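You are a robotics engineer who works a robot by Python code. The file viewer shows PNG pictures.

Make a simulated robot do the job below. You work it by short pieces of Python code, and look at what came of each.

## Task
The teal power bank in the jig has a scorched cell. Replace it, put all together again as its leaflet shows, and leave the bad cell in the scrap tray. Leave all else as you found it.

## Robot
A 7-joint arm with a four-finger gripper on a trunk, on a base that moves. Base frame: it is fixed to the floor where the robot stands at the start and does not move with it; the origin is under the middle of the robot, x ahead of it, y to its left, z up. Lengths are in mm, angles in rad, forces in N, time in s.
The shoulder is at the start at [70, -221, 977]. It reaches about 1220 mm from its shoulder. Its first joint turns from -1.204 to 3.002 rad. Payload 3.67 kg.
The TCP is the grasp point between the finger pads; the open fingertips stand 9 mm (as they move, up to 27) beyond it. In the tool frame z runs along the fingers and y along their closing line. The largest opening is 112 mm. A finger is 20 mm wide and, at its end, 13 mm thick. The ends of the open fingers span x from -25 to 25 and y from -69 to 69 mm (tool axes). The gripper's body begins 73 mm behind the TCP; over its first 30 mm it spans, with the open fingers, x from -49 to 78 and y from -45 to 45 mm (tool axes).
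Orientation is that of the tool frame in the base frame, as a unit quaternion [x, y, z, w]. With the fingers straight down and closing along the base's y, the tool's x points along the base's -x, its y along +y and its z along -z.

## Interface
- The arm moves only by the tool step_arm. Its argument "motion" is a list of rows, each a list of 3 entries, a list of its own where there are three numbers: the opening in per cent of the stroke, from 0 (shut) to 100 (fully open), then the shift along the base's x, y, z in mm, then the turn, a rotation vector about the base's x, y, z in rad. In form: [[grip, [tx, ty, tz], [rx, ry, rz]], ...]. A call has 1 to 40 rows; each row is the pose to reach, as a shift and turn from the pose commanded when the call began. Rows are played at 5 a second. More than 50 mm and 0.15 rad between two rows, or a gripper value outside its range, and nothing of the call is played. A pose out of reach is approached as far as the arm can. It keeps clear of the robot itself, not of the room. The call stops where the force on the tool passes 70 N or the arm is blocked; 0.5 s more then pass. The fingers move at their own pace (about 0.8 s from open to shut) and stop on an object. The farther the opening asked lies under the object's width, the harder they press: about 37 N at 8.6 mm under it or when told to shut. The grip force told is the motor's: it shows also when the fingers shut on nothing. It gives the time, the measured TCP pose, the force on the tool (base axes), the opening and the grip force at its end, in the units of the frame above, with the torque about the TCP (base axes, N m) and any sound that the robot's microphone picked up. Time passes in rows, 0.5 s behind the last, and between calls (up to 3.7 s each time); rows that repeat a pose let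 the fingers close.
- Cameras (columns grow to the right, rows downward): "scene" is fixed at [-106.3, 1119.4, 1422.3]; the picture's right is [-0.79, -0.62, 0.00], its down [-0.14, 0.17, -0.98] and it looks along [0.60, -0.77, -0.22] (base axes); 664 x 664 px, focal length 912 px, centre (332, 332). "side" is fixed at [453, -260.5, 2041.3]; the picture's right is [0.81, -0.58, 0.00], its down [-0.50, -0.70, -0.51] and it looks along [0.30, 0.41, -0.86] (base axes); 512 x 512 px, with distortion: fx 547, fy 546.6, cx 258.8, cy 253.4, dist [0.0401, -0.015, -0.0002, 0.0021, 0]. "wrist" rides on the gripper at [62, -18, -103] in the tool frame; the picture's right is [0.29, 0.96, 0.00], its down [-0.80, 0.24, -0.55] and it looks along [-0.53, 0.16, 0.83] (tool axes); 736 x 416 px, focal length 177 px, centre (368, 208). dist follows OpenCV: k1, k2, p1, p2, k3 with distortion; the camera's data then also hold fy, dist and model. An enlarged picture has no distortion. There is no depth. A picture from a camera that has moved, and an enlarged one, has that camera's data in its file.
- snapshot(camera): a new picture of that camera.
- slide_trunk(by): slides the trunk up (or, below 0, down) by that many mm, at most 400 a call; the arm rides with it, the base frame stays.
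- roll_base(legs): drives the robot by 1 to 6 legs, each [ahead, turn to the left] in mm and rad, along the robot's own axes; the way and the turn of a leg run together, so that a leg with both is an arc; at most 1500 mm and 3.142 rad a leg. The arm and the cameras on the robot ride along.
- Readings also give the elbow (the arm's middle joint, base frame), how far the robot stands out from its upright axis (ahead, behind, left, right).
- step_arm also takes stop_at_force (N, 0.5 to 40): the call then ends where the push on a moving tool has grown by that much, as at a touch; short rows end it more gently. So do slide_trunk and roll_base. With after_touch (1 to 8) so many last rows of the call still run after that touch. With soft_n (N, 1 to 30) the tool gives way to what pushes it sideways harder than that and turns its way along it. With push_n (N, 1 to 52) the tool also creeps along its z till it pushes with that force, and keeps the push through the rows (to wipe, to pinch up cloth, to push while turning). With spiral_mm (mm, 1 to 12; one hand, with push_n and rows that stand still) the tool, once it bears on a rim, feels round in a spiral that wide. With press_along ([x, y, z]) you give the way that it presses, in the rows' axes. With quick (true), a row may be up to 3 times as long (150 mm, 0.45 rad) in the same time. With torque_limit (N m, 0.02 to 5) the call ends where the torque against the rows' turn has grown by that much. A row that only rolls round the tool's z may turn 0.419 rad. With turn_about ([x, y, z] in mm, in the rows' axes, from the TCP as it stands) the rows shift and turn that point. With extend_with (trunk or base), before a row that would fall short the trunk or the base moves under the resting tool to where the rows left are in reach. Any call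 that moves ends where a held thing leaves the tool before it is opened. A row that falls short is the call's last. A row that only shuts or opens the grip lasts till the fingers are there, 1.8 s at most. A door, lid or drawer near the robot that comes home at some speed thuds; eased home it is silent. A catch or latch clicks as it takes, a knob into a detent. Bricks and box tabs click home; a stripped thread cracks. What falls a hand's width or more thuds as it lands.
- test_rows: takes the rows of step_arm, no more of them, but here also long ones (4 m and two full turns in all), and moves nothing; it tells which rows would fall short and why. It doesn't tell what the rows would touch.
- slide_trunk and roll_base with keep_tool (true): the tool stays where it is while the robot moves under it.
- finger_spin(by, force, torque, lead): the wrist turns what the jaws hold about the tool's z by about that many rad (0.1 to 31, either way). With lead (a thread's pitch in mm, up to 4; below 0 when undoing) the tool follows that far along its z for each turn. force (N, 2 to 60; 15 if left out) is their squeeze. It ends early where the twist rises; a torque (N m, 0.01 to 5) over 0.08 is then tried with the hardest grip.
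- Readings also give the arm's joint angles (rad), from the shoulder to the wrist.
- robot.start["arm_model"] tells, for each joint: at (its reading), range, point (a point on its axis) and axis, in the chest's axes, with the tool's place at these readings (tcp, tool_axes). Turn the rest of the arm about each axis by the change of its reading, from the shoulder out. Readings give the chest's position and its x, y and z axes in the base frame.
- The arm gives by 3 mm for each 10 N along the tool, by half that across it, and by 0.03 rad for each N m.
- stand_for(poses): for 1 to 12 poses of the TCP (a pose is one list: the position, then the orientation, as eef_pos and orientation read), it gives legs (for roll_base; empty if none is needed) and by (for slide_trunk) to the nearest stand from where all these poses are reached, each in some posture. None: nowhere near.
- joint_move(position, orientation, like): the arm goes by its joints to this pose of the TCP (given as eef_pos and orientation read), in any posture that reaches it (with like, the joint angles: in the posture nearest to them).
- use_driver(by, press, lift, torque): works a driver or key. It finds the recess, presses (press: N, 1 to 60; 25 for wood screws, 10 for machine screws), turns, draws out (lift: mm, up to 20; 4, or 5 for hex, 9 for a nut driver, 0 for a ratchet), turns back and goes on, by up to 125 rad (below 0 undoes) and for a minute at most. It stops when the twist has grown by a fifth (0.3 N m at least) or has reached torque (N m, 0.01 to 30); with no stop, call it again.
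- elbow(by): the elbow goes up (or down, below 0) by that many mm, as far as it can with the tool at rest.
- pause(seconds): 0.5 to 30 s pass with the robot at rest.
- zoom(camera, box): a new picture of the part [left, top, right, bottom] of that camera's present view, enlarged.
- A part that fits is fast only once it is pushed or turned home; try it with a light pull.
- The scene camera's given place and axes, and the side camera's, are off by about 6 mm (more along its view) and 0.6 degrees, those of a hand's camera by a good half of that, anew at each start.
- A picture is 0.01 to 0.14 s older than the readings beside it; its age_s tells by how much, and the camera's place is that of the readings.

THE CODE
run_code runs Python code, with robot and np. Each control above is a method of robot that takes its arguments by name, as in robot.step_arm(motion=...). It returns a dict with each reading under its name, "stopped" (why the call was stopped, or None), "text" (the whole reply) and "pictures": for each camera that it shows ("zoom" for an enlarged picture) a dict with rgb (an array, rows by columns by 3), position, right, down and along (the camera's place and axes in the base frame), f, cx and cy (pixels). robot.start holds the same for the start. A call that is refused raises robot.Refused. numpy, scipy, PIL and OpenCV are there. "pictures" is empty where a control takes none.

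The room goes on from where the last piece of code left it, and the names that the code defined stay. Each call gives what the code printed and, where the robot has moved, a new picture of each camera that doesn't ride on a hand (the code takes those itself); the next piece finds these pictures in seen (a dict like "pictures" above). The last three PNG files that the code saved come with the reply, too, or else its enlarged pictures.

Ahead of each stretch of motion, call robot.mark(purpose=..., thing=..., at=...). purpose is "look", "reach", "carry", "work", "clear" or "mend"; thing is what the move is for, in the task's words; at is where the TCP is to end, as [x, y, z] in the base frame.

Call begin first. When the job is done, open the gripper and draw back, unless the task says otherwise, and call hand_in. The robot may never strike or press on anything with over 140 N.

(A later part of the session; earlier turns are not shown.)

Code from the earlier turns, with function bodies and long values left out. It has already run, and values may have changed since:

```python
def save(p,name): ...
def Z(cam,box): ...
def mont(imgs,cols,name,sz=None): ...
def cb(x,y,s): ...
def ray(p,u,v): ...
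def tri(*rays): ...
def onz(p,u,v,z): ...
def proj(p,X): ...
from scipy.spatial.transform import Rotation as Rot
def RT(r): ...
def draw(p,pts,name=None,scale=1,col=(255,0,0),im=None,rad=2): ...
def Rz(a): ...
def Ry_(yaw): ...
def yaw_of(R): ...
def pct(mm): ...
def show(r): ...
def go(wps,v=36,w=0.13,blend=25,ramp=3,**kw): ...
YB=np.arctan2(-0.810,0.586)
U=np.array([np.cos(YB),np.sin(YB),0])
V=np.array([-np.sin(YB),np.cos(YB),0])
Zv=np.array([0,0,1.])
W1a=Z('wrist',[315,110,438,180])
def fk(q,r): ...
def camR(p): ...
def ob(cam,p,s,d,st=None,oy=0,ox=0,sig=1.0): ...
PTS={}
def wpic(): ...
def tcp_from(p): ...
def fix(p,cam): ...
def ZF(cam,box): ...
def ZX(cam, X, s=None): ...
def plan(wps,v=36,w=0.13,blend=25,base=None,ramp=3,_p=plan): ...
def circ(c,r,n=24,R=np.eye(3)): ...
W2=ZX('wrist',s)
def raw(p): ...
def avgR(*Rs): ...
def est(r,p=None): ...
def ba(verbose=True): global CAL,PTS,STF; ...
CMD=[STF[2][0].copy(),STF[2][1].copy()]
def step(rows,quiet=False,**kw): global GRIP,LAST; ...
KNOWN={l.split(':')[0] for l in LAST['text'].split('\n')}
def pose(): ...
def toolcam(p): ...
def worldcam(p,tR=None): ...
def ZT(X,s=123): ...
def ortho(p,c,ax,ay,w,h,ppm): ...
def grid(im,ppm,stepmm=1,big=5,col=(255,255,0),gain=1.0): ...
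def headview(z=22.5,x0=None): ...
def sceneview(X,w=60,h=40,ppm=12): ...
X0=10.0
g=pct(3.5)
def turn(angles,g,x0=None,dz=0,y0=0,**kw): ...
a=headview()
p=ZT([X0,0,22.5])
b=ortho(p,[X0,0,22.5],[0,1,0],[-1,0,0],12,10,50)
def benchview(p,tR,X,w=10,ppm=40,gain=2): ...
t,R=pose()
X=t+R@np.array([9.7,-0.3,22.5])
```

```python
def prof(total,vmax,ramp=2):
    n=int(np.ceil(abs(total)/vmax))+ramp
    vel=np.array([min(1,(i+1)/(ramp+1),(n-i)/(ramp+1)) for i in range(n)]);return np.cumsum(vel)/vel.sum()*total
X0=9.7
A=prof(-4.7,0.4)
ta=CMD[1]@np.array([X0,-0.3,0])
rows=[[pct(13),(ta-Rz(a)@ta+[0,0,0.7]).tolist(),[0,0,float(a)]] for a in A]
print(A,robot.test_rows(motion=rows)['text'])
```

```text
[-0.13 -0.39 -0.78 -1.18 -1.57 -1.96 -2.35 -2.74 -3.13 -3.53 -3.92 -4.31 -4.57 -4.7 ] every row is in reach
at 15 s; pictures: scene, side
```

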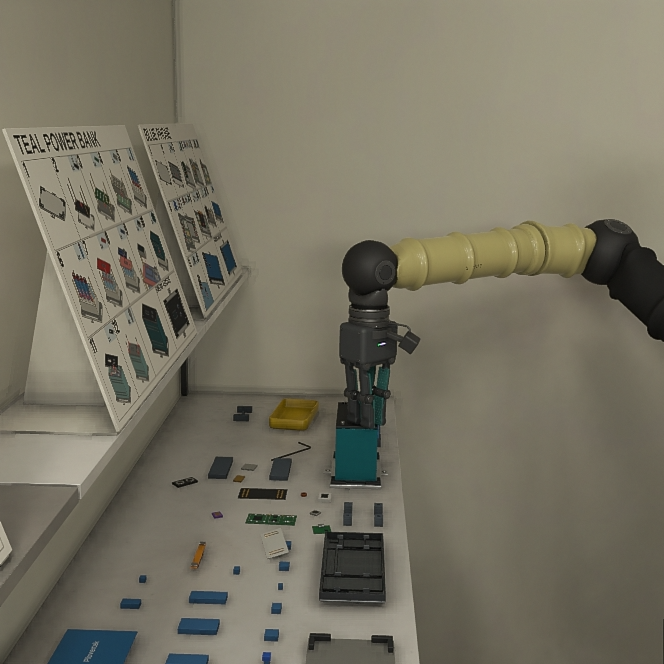

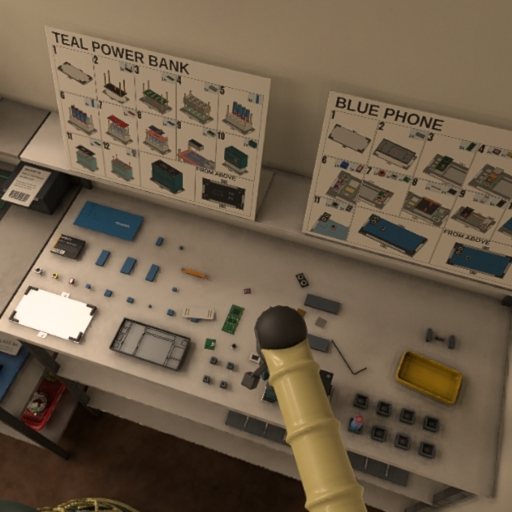

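```python
def turn(angles,g,x0=None,dz=0,y0=0,z0=0,**kw):
    ta=(CMD[1]@np.array([X0 if x0 is None else x0,y0,25])).tolist()
    return step([[g,[0,0,z0+dz*a/angles[-1]],[0,0,a]] for a in angles],turn_about=ta,**kw)
try:
    r=turn(A,pct(14),y0=-0.3,z0=0.8)
except robot.Refused as e:
    print('refused',e)
    r=turn(A,pct(14),y0=-0.3,z0=0.8,quick=True)
mont([headview(23.2),sceneview(PTS['sNL'],40,30,16)],2,'a.png')
```

```text
refused row 2 steps farther than a row can; nothing moved
t 18.1 pos [680.3  15.9 978.9] yaw 1.439 z [   -2.    -1. -1000.] F [-0.6, 1.3, 0.0] T [-0.01, -0.02, -0.02] open 14.2 gf 0.0 j7 2.531   []
   est [680.93  15.81 978.94] est-cmd [-0.98  0.34 -0.39] [-4.  2.  2.]
at 18 s; pictures: scene, side, a.png
```

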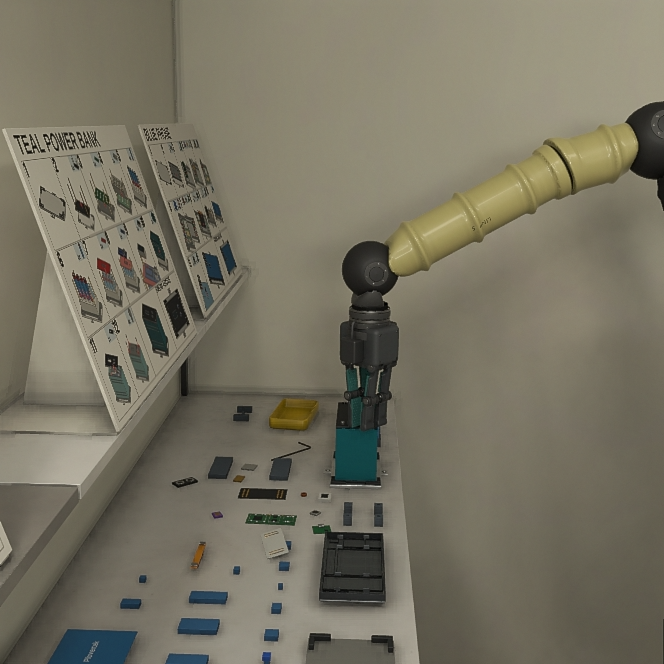

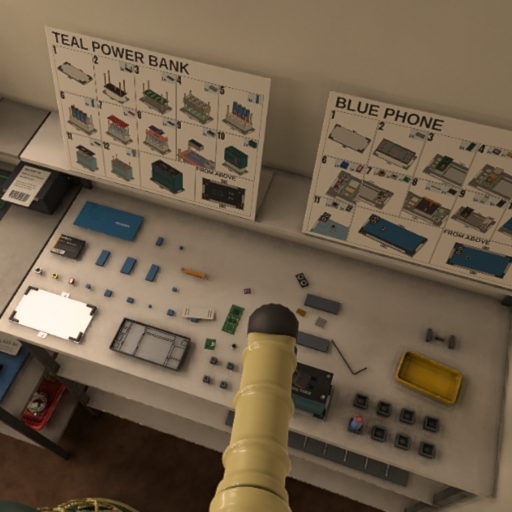

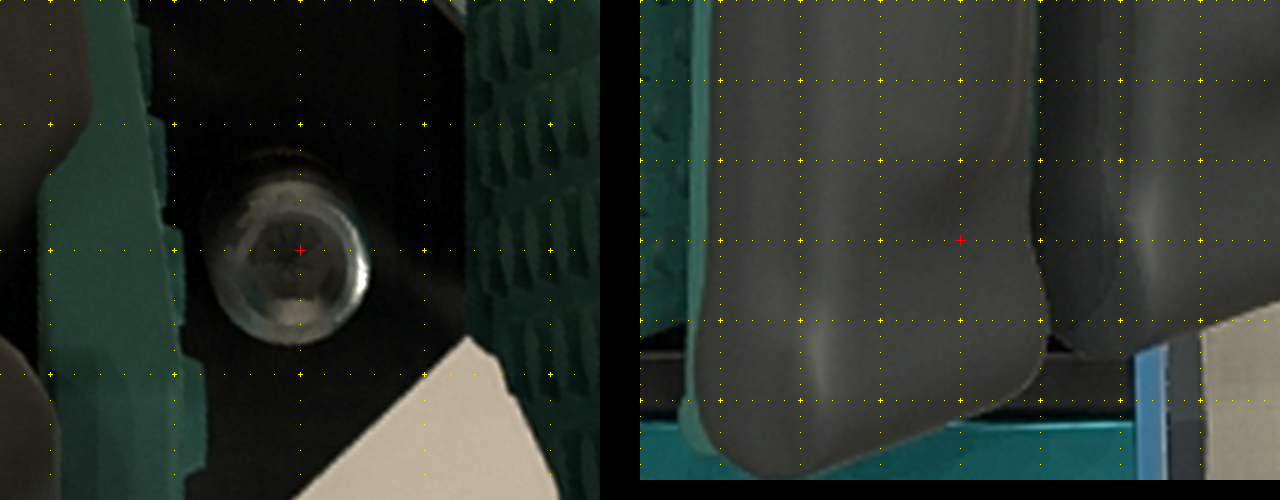

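```python
g=pct(3.5)
d=CMD[1]@np.array([0,-0.3,0])
r=step([[pct(8),d+[0,0,-0.6],[0,0,0]],[g,d+[0,0,-1.0],[0,0,0]],[g,d+[0,0,-1.0],[0,0,0]]])
X0=9.4
if r['opening']>5:
    r=turn(-A,g,dz=0.5,quick=True)
    mont([headview(22.3),sceneview(PTS['sNL'],40,30,16)],2,'a.png')
```

```text
t 19.7 pos [680.   15.4 979.5] yaw 1.439 z [   -3.     0. -1000.] F [-1.7, 1.5, 1.1] T [-0.02, 0.04, -0.03] open 7.1 gf 34.5 j7 2.531   []
   est [681.34  15.57 979.2 ] est-cmd [-0.88  0.14  0.87] [-2.  3.  1.]
t 23.0 pos [689.2   6.7 979.2] yaw -0.138 z [   -0.    -4. -1000.] F [0.9, -2.3, -1.8] T [-0.06, -0.08, 0.05] open 7.1 gf 35.0 j7 -1.766   []
   est [689.56   6.38 979.26] est-cmd [-0.66  1.54  0.43] [-3.  5.  8.]
at 23 s; pictures: scene, side, a.png
```

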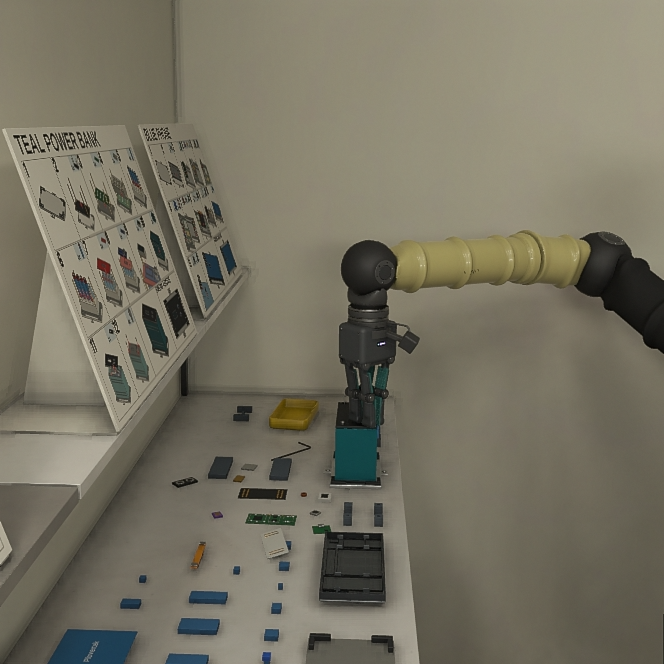

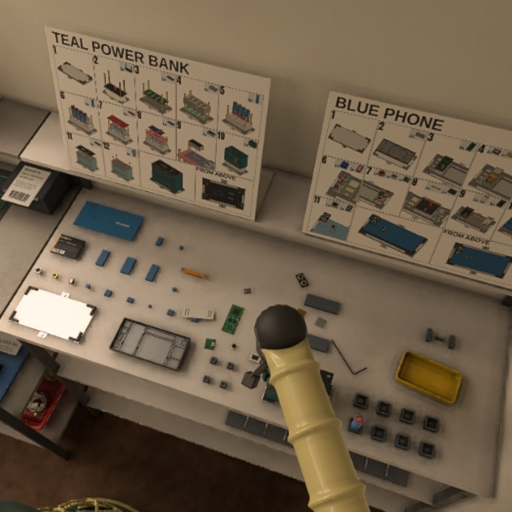

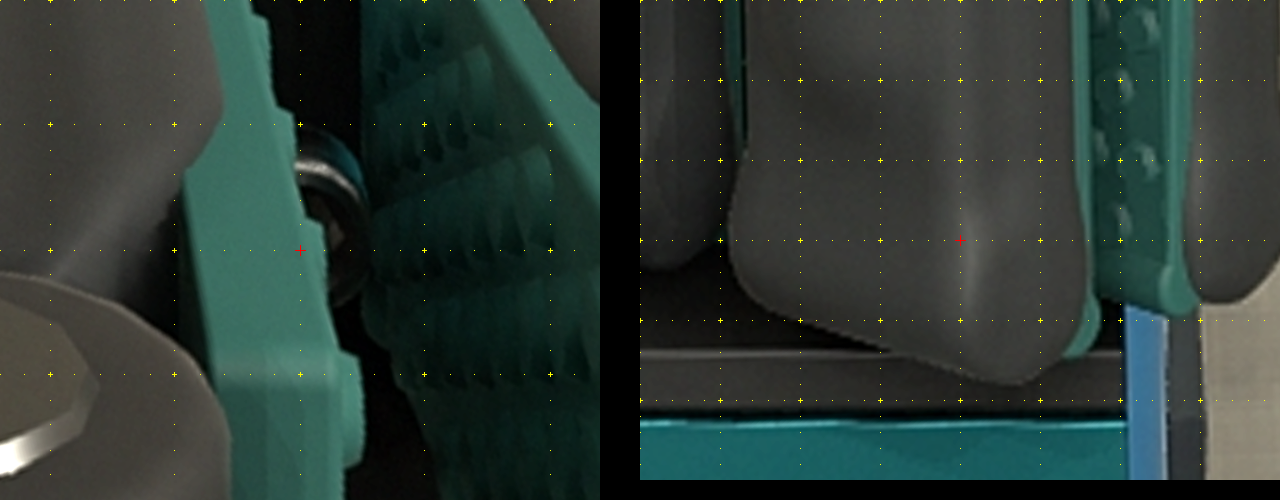

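```python
r=step([[pct(14),[0,0,0.6],[0,0,0]]])
print(yaw_of(CMD[1]))
r=turn(prof(-3.95,0.4),pct(14),x0=9.7,z0=0.4,quick=True)
mont([headview(23.2),sceneview(PTS['sNL'],40,30,16)],2,'a.png')
```

```text
t 23.5 pos [690.    6.6 979.8] yaw -0.136 z [   -4.    -4. -1000.] F [-0.3, 0.0, 0.0] T [-0.02, 0.02, 0.01] open 14.2 gf 0.0 j7 -1.765   []
   est [689.42   6.9  979.93] est-cmd [-0.79  2.07  0.5 ] [-3.  6.  8.]
-0.1452176373232003
t 26.3 pos [672.8  16.5 981.1] yaw 2.187 z [    1.    -3. -1000.] F [-0.2, 0.6, 0.0] T [0.01, -0.01, -0.04] open 14.2 gf 0.0 j7 1.93   []
   est [673.9   15.17 980.97] est-cmd [-1.21  1.09  1.14] [-4. -1. -0.]
at 26 s; pictures: scene, side, a.png
```

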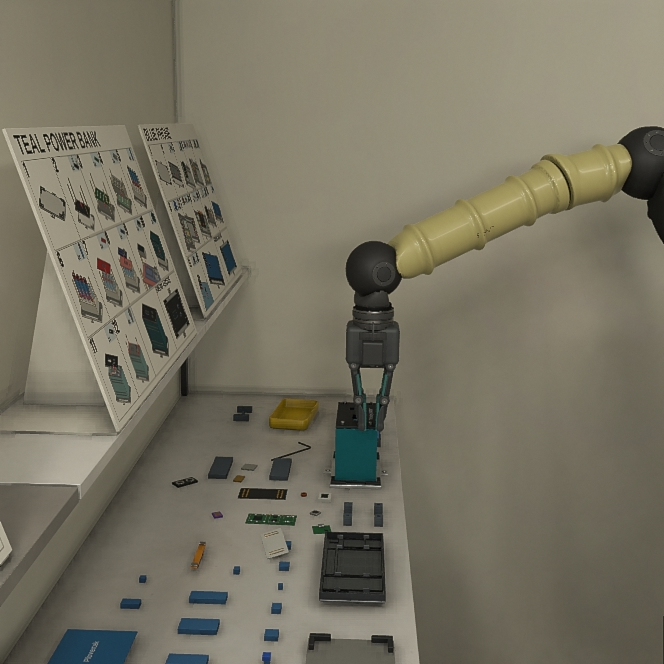

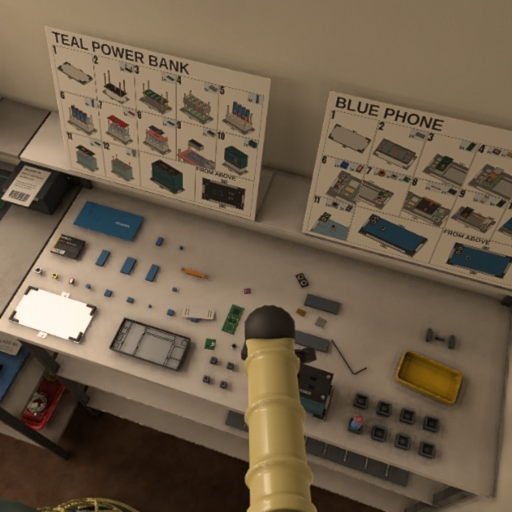

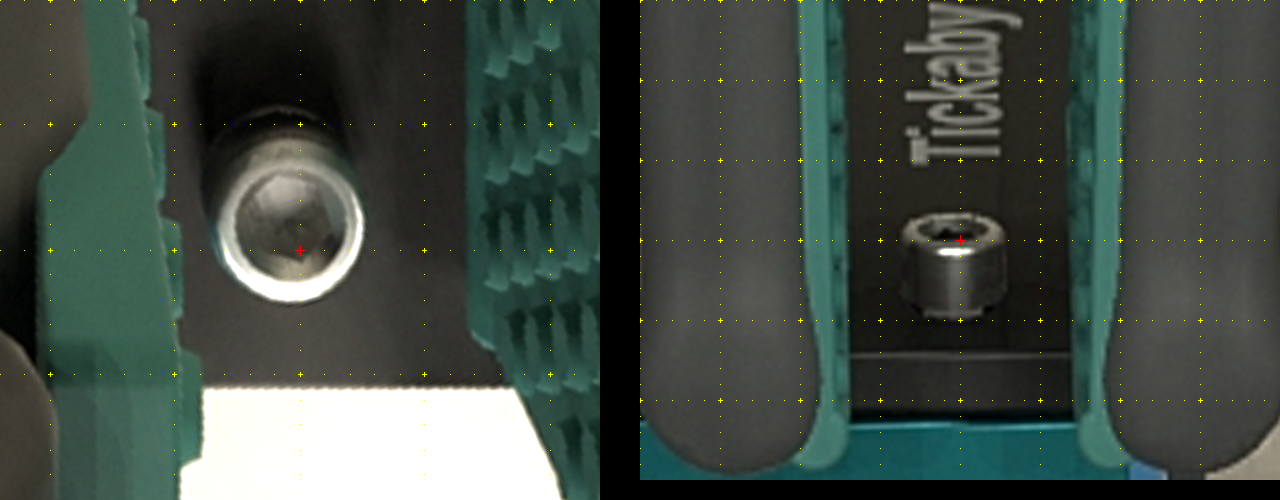

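```python
CMD[0]=CMD[0]+np.array([-0.8,0.8,0.6])
YAW=yaw_of(CMD[1])-2*np.pi
X0=10.0;PITCH=0.7
def rel(g,pos,R):
    return [g,(np.array(pos)-CMD[0]).tolist(),Rot.from_matrix(R@CMD[1].T).as_rotvec().tolist()]
def at(ax,z,yaw,x0=None):
    R=Ry_(yaw);return np.r_[ax[:2],z]-R@np.array([X0 if x0 is None else x0,0,0]),R
def srow(g,ax,z,yaw,x0=None):
    p,R=at(ax,z,yaw,x0);return [pct(g),(p-CMD[0]).tolist(),[0,0,float(yaw-YAW)]]
def play(rows,yaw,**kw):
    global YAW
    r=step(rows,quiet=True,**kw);YAW=yaw if not r['stopped'] else yaw+((yaw_of(CMD[1])-yaw+np.pi)%(2*np.pi)-np.pi)
    e=est(r);F=np.array(r['contact_force']);rr=CMD[1]@np.array([X0,0,0])/1000
    print('t %.1f yaw %.2f z %.1f'%(r['clock'],YAW,CMD[0][2]),'err',e[0]-CMD[0],'F',F,'Tz %.3f'%(r['ft_torque'][2]-np.cross(rr,F)[2]),'open',r['opening'],'gf',r['gripper_force'],r['stopped'] or '',[l for l in r['text'].split('\n') if l.split(':')[0] not in KNOWN and not l.startswith('mean')] or '')
    return r
GS=4.0;GO=14
def grip_turn(ax,z,y1,g=None,w=0.4,extra=0,x0=None,**kw):
    g=GS if g is None else g
    A=prof(y1-YAW,w);dz=PITCH/(2*np.pi)
    rows=[srow(g,ax,z,YAW,x0)]*2+[srow(g,ax,z+a*dz+extra*a/A[-1],YAW+a,x0) for a in A]
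    return play(rows,y1,quick=True,**kw)
def wind(ax,z,y1,x0=None,lift=0.9):
    A=prof(y1-YAW,0.42);z0=CMD[0][2]
    rows=[srow(GO,ax,z0,YAW,x0),srow(GO,ax,max(z0,z+lift),YAW+A[0],x0)]+[srow(GO,ax,z+(lift if i<len(A)-3 else 0.3 if i==len(A)-3 else 0),YAW+a,x0) for i,a in enumerate(A[1:])]
    rows[-1][0]=pct(10)
    return play(rows,y1,quick=True)
AX=np.array([680.4,7.2]);H=0.56;ZL=978.6
Y0,Y1=-4.85,-0.15
play([srow(10,AX,ZL,YAW)],YAW)
for k in range(4):
    if k: wind(AX,ZL+max(0,H-0.7),Y0)
    y=YAW;r=grip_turn(AX,ZL+max(0,H-0.7),Y1);H+=(Y1-y)*PITCH/2/np.pi
    if r['opening']<5 or r['stopped'] or np.abs(r['contact_force']).max()>8:break
print(H)
mont([headview(22),sceneview(PTS['sNL'],40,30,16)],2,'a.png')
```

```text
t 27.1 yaw -4.10 z 978.6 err [-0.16  0.38  0.28] F [-0.3  0.5  0.9] Tz 0.010 open 9.9 gf 0.0  
t 30.5 yaw -0.15 z 979.0 err [-0.19 -0.86  1.18] F [-0.8 -2.3  2.2] Tz -0.014 open 5.9 gf 7.0  
t 34.3 yaw -4.85 z 978.9 err [ 0.44  0.3  -0.18] F [ 0.1 -1.3  0.7] Tz -0.063 open 9.8 gf 0.2  
t 38.2 yaw -0.15 z 979.4 err [ 0.46 -0.47  0.83] F [-0.1 -0.4  5.2] Tz -0.014 open 6.2 gf 7.2  
t 42.4 yaw -4.85 z 979.4 err [ 1.23 -0.45 -0.95] F [-0.1 -0.4 -0.7] Tz 0.020 open 9.9 gf 0.1  
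t 46.2 yaw -0.15 z 979.9 err [-0.74  0.28 -0.58] F [-1.2 -0.8  0.3] Tz 0.040 open 6.5 gf 7.9  
t 50.2 yaw -4.85 z 979.9 err [ 0.3   0.71 -0.35] F [-0.5  0.  -0.6] Tz 0.025 open 10.0 gf 0.1  
t 54.0 yaw -0.15 z 980.5 err [ 0.16 -0.29  0.06] F [-1.  -2.1 -0.1] Tz 0.008 open 6.0 gf 6.3  
2.570389910304328
at 54 s; pictures: scene, side, a.png
```

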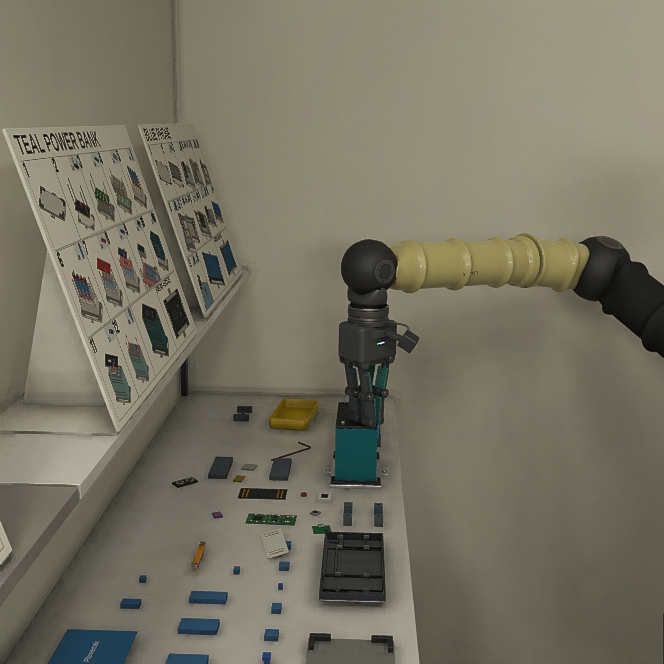

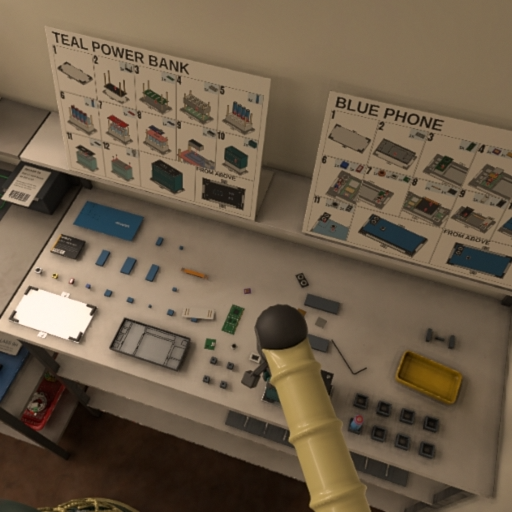

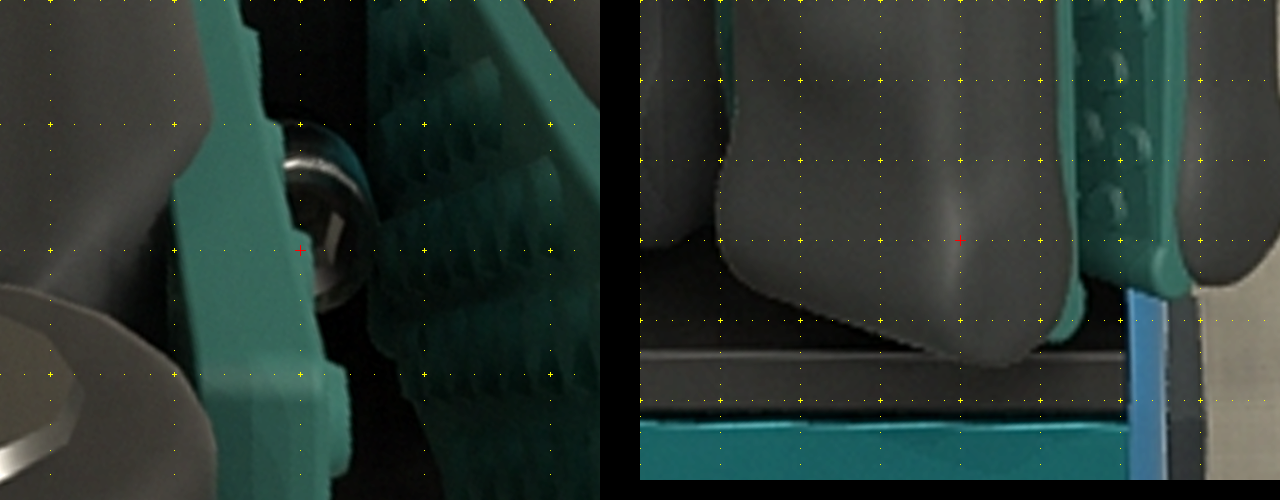

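```python
wind(AX,ZL+max(0,H-0.7),-4.09)
mont([headview(22),sceneview(PTS['sNL'],40,30,16)],2,'a.png')
```

```text
t 57.6 yaw -4.09 z 980.5 err [ 0.86 -0.19  0.32] F [ 0.  -0.1  0.3] Tz 0.031 open 9.8 gf 0.1
at 58 s; pictures: scene, side, a.png
```

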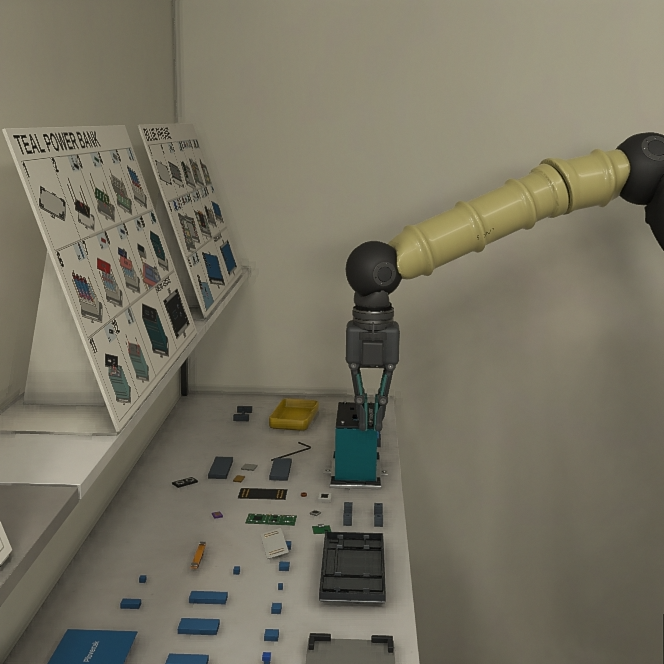

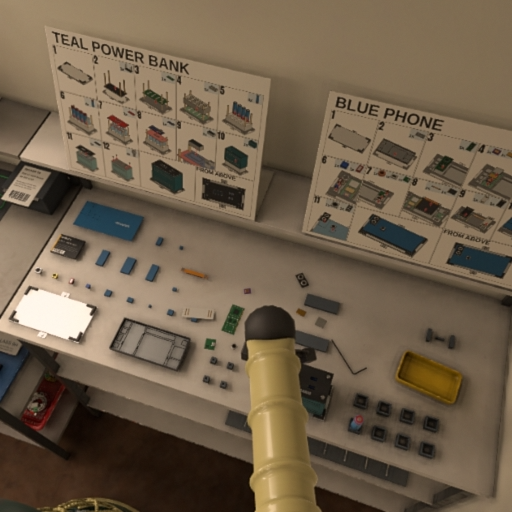

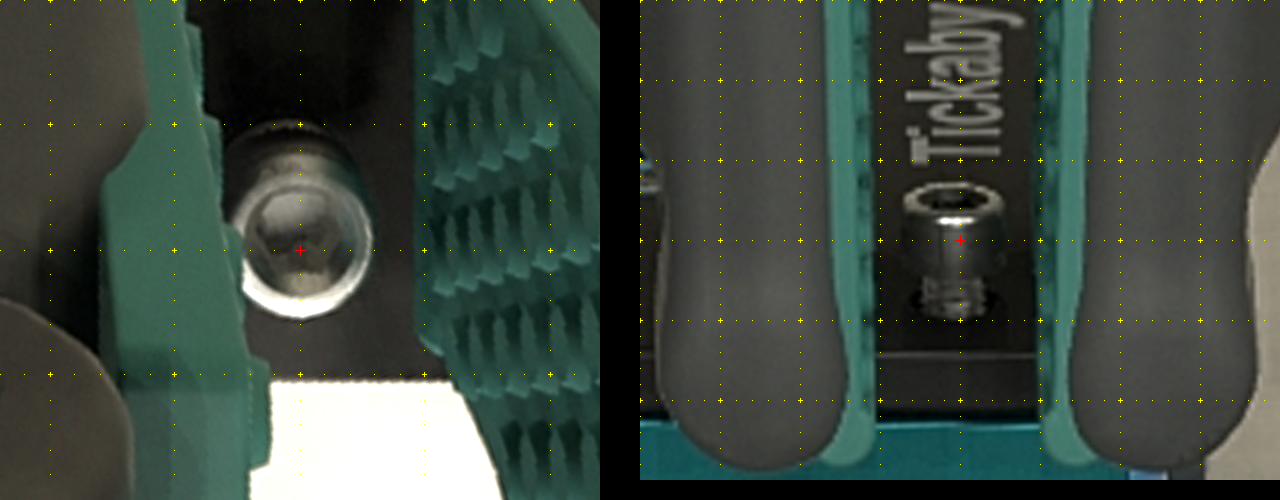

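```python
H=2.5
for k in range(4):
    if k: wind(AX,ZL+max(0,H-0.7),Y0)
    y=YAW;r=grip_turn(AX,ZL+max(0,H-0.7),Y1,g=3.5,extra=1.0);H+=(Y1-y)*PITCH/2/np.pi
    print(H)
    if r['opening']<5 or r['stopped'] or np.abs(r['contact_force']).max()>8 or r['contact_force'][2]>-1.0:break
mont([headview(22),sceneview(PTS['sNL'],40,30,16)],2,'a.png')
```

```text
t 61.0 yaw -0.15 z 981.8 err [-0.26 -0.88 -0.29] F [ 0.2 -0.3 -3.3] Tz -0.013 open 6.8 gf 34.8  
2.9389493330474474
t 65.7 yaw -4.85 z 980.8 err [-0.48  0.86  0.12] F [ 0.4 -0.5  0.2] Tz -0.005 open 10.1 gf 0.0  
t 69.6 yaw -0.15 z 982.4 err [ 0.5  -0.   -0.92] F [-0.2  0.2  0. ] Tz -0.008 open 5.9 gf 7.0  
3.462569095819783
at 70 s; pictures: scene, side, a.png
```

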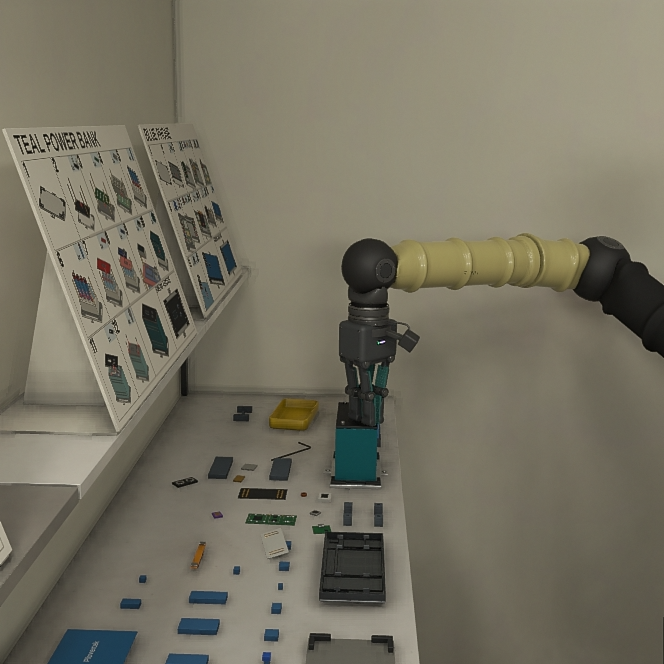

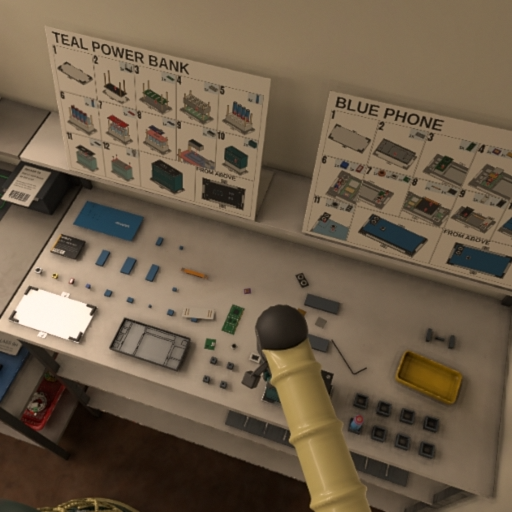

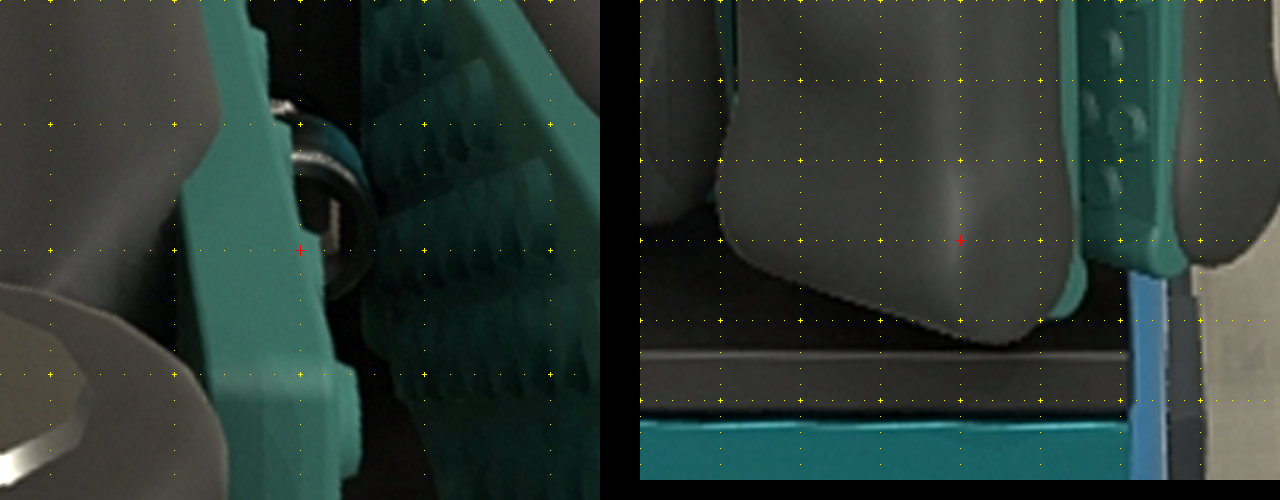

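```python
robot.mark(purpose='carry',thing='near-left lid screw',at=(CMD[0]+[0,0,14]).tolist())
def lift_test(g,zs=(0.8,1.6,2.5,4,7,11,14),f=3):
    return play([[pct(g),[0,0,z],[0,0,0]] for z in zs],YAW,stop_at_force=f)
r=lift_test(3.5)
mont([headview(22),sceneview(PTS['sNL']+[0,0,8],40,40,12)],2,'a.png')
```

```text
t 71.5 yaw -0.15 z 996.4 err [-0.39 -0.06 -1.07] F [-1.4  0.4 -0.1] Tz 0.002 open 5.9 gf 6.9
at 71 s; pictures: scene, side, a.png
```

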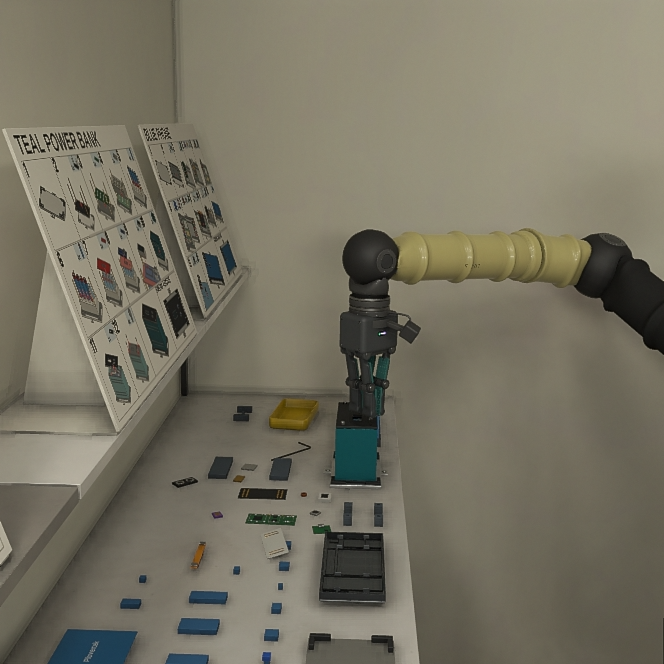

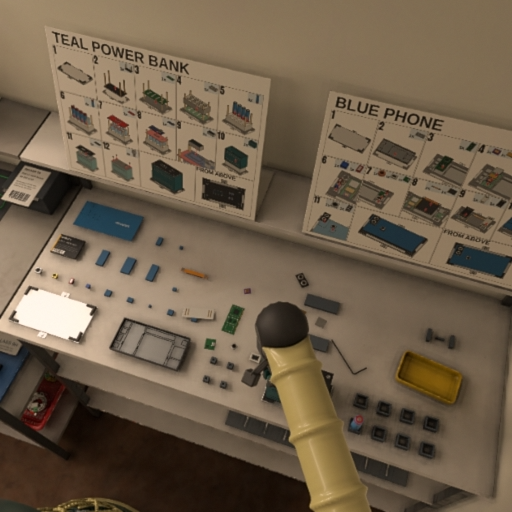

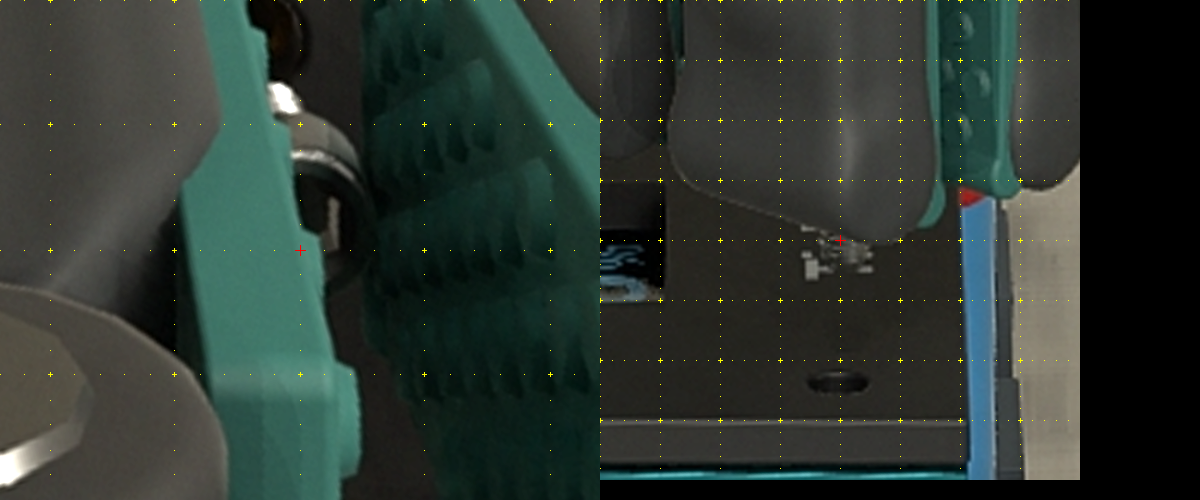

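```python
def W(u,v,z): return u*U+v*V+z*Zv
def uv(X): return np.array([X@U,X@V,X[2]])
def go(wps,v=36,w=0.13,blend=25,ramp=3,settle=1,**kw):
    global YAW
    R0_=CMD[1].copy();rows=plan(wps,v,w,blend,ramp=ramp);rows+= [rows[-1]]*settle;assert len(rows)<=40,len(rows)
    y=YAW;py=yaw_of(R0_)
    for row in rows:
        ny=yaw_of(Rot.from_rotvec(row[2]).as_matrix()@R0_);y+=(ny-py+np.pi)%(2*np.pi)-np.pi;py=ny
    return play(rows,y,**kw)
def wp(X,z,yaw,g=None,x0=None): p,R=at(X,z,yaw,x0);return (p,R,g)
X0=10.3
h=PTS['hNL']
robot.mark(purpose='carry',thing='near-left lid screw',at=at(h,892,YB)[0].tolist())
r=go([wp(W(325,550,0),1000,-0.6),wp(h,935,YB),wp(h,900.5,YB)],blend=20)
def toolview(z,c=(10,0),w=50,h=50,ppm=14,gain=1.5,s=123):
    p=ZT([c[0],c[1],z],s);return grid(ortho(p,[c[0],c[1],z],[0,1,0],[-1,0,0],w,h,ppm),ppm,gain=gain)
mont([toolview(35.7,(X0,0),30,36,20),sceneview(h,36,36,20)],2,'a.png')
```

```text
t 74.0 yaw -0.94 z 900.5 err [-0.03 -0.58 -0.98] F [0.6 0.2 0. ] Tz -0.044 open 5.9 gf 6.8
at 74 s; pictures: scene, side, a.png
```

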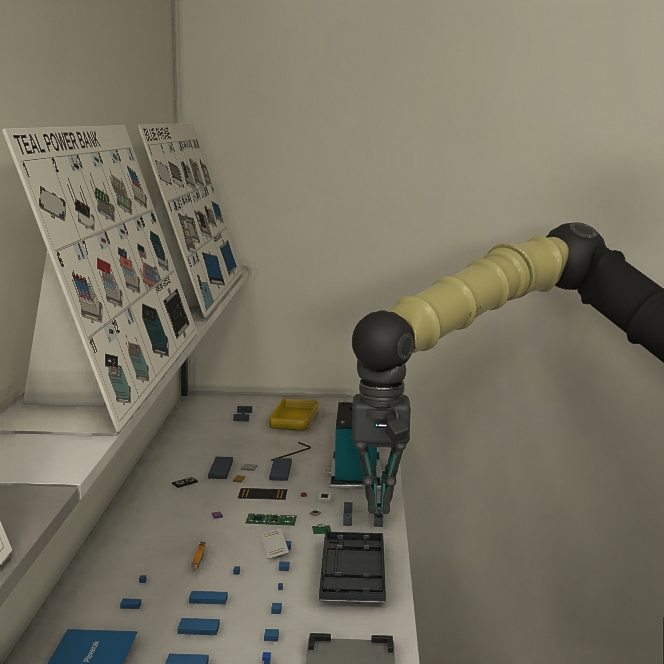

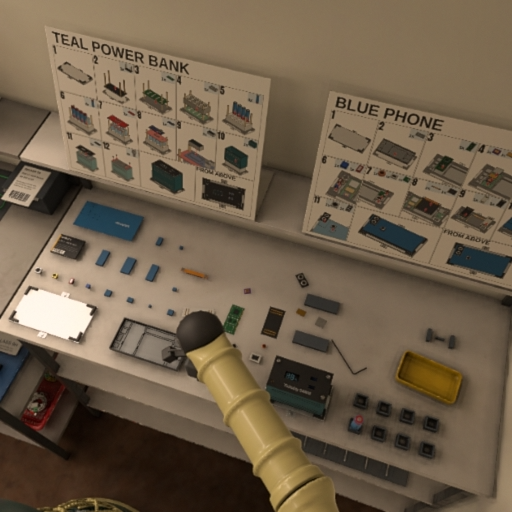

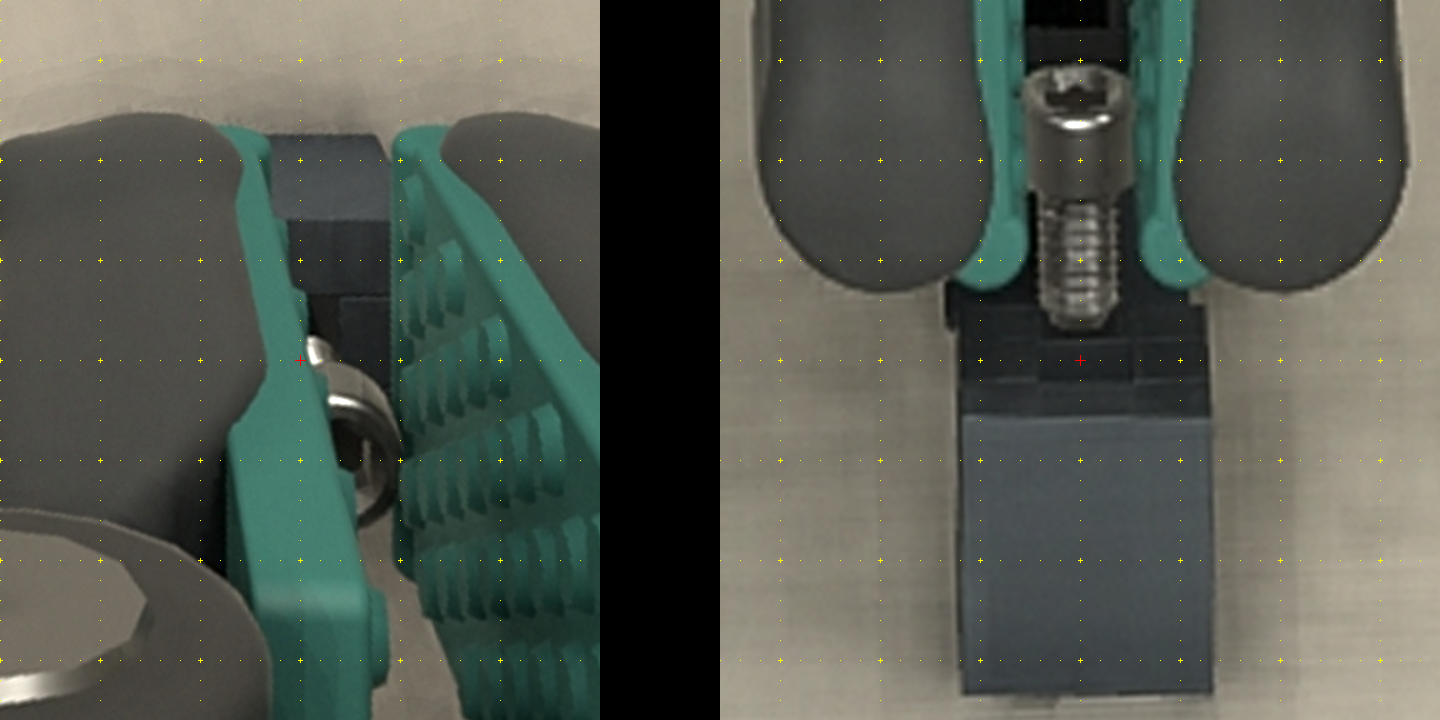

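```python
def lower(g,d,zs,f=2.5,**kw):
    return play([[pct(g),np.array(d)+[0,0,-z],[0,0,0]] for z in zs],YAW,stop_at_force=f,**kw)
d=CMD[1]@np.array([0.4,-0.4,0])
r=lower(3.5,d,(0.3,1.2,2.2,3.2,4.6,6.2,7.8,8.8))
mont([toolview(27,(X0,0),30,36,20),sceneview(h,36,36,20)],2,'a.png')
```

```text
t 75.6 yaw -0.94 z 896.8 err [0. 0. 0.] F [ 0.7 -0.4 -0.7] Tz 0.003 open 5.9 gf 6.9 stopped in row 6: the force on the tool changed by as much as was asked; the commanded pose now lies on the row's line, as far along as the tool got ["stopped in row 6: the force on the tool changed by as much as was asked; the commanded pose now lies on the row's line, as far along as the tool got"]
at 76 s; pictures: scene, side, a.png
```

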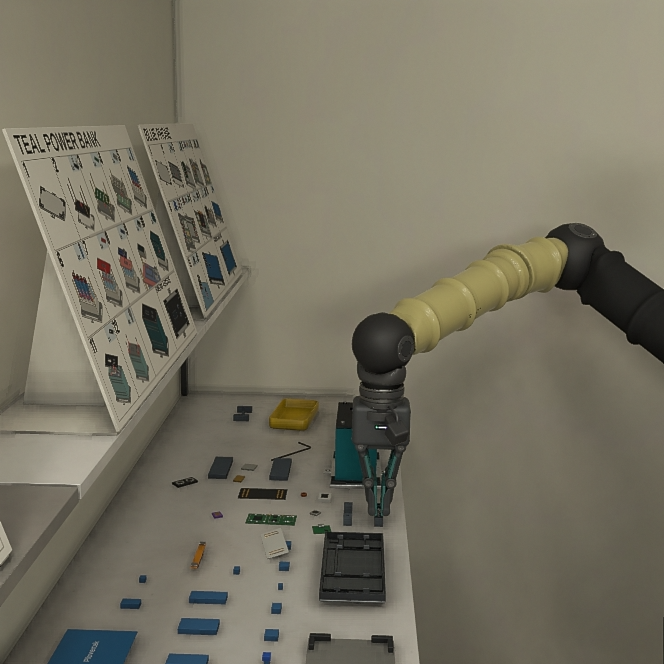

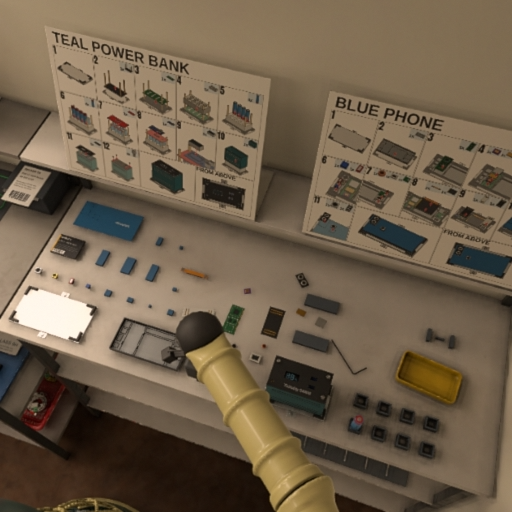

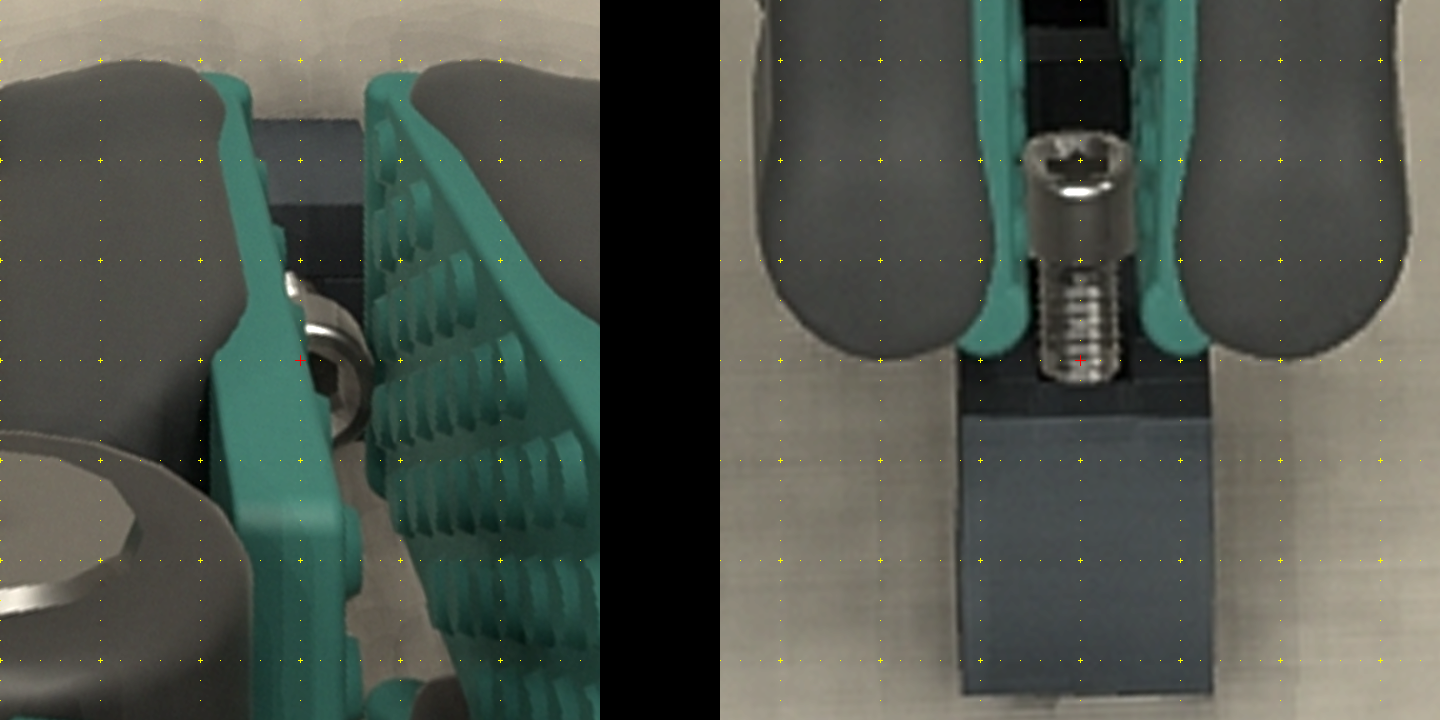

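```python
d=CMD[1]@np.array([-0.8,-0.3,0])
r=lower(3.5,d,(-0.3,0.3,1.2,2.4,3.8,5.2,6.4),f=3)
mont([toolview(27,(X0,0),30,36,20),sceneview(h,36,36,20)],2,'a.png')
```

```text
t 77.4 yaw -0.94 z 890.4 err [-0.15 -0.41  0.07] F [-0.5  0.7 -0.6] Tz 0.020 open 5.9 gf 7.1
at 77 s; pictures: scene, side, a.png
```

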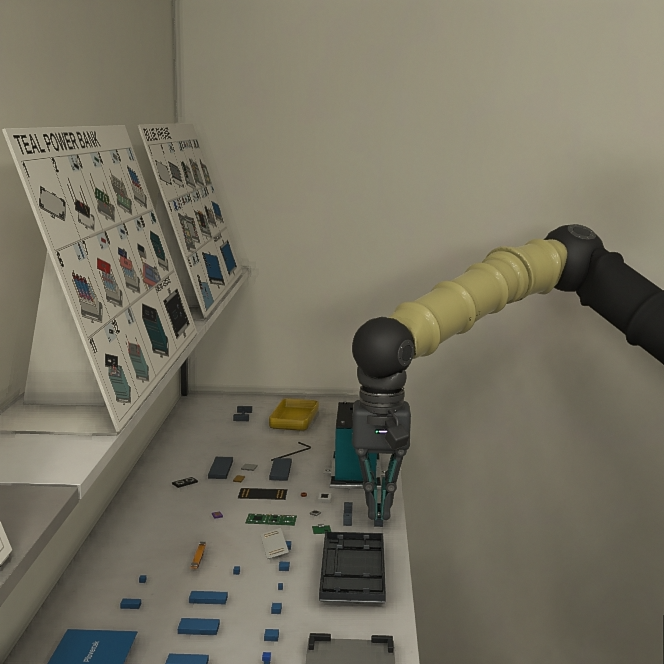

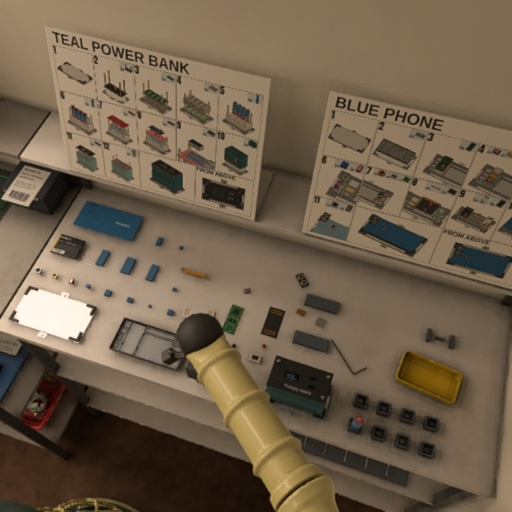

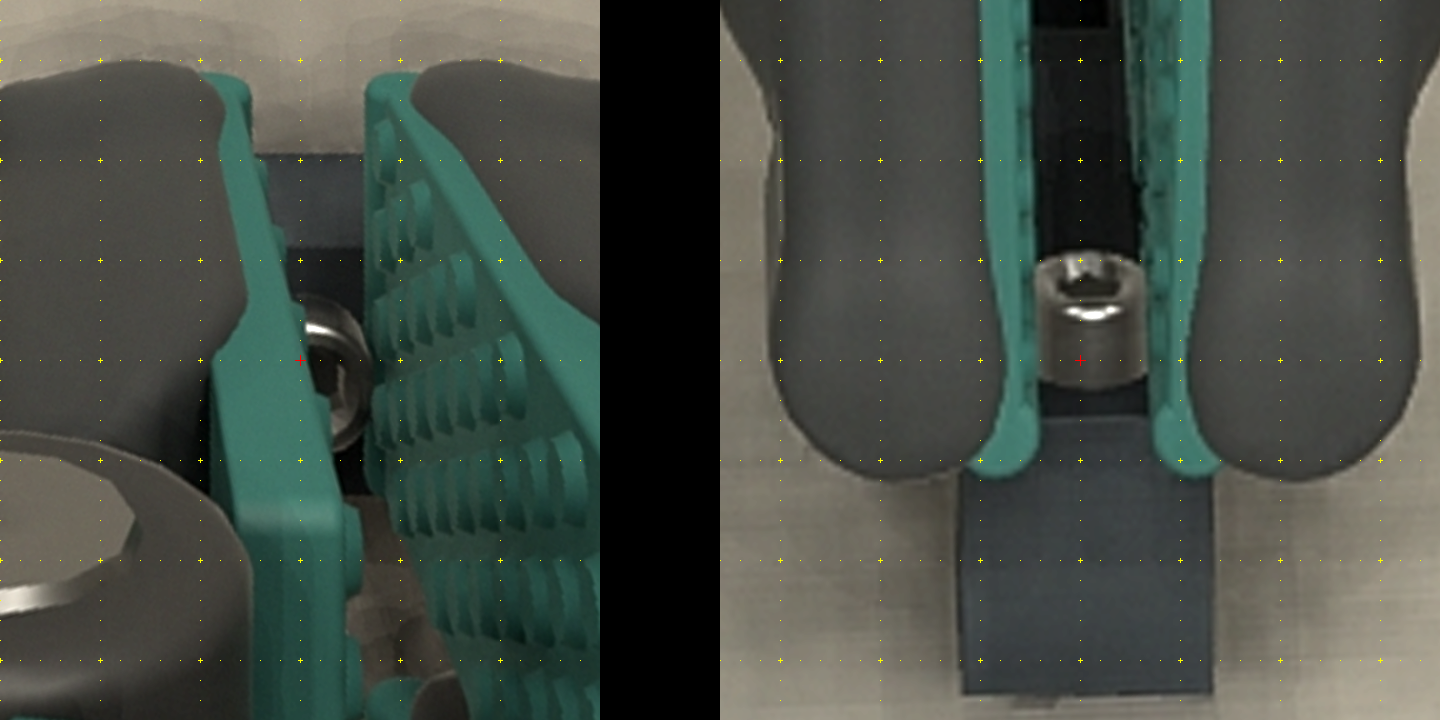

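```python
def opn(g,n=1,dz=0): return play([[pct(g),[0,0,dz],[0,0,0]]]*n,YAW)
def goq(wps,v=40,w=0.33,**kw):
    # waypoints with unwrapped yaw: (X,z,yaw,g)
    out=[];p0=CMD[0]+CMD[1]@np.array([X0,0,0]);y0=YAW
    for X,z,y,g in wps:
        p1=np.r_[X[:2],z];n=max(1,int(np.ceil(abs(y-y0)/0.6)))
        for i in range(1,n+1):
            q=p0+(p1-p0)*i/n;out.append(wp(q,q[2],y0+(y-y0)*i/n,g if i==n else None))
        p0,y0=p1,y
    return go(out,v=v,w=w,quick=True,**kw)
robot.mark(purpose='clear',thing='near-left lid screw',at=(CMD[0]+[0,0,25]).tolist())
opn(14,1,0.5)
X0=10.0
s=PTS['sFL']+0.35*V
robot.mark(purpose='reach',thing='far-left lid screw',at=at(s,978.5,-4.09)[0].tolist())
r=goq([(h,920,YB,14),(W(285,565,0),1005,-2.4,14),(s,1003,-4.09,14),(s,980,-4.09,14)],blend=16)
mont([headview(24.3),sceneview(PTS['sFL'],40,30,16),sceneview(h,30,24,20)],3,'a.png')
```

```text
t 78.0 yaw -0.94 z 890.9 err [0.18 0.63 0.42] F [0.  0.  0.5] Tz 0.010 open 14.3 gf 0.1  
t 81.3 yaw -4.09 z 980.0 err [ 0.88 -1.   -1.3 ] F [-0.1  0.1 -0.2] Tz -0.010 open 14.3 gf 0.0
at 81 s; pictures: scene, side, a.png
```

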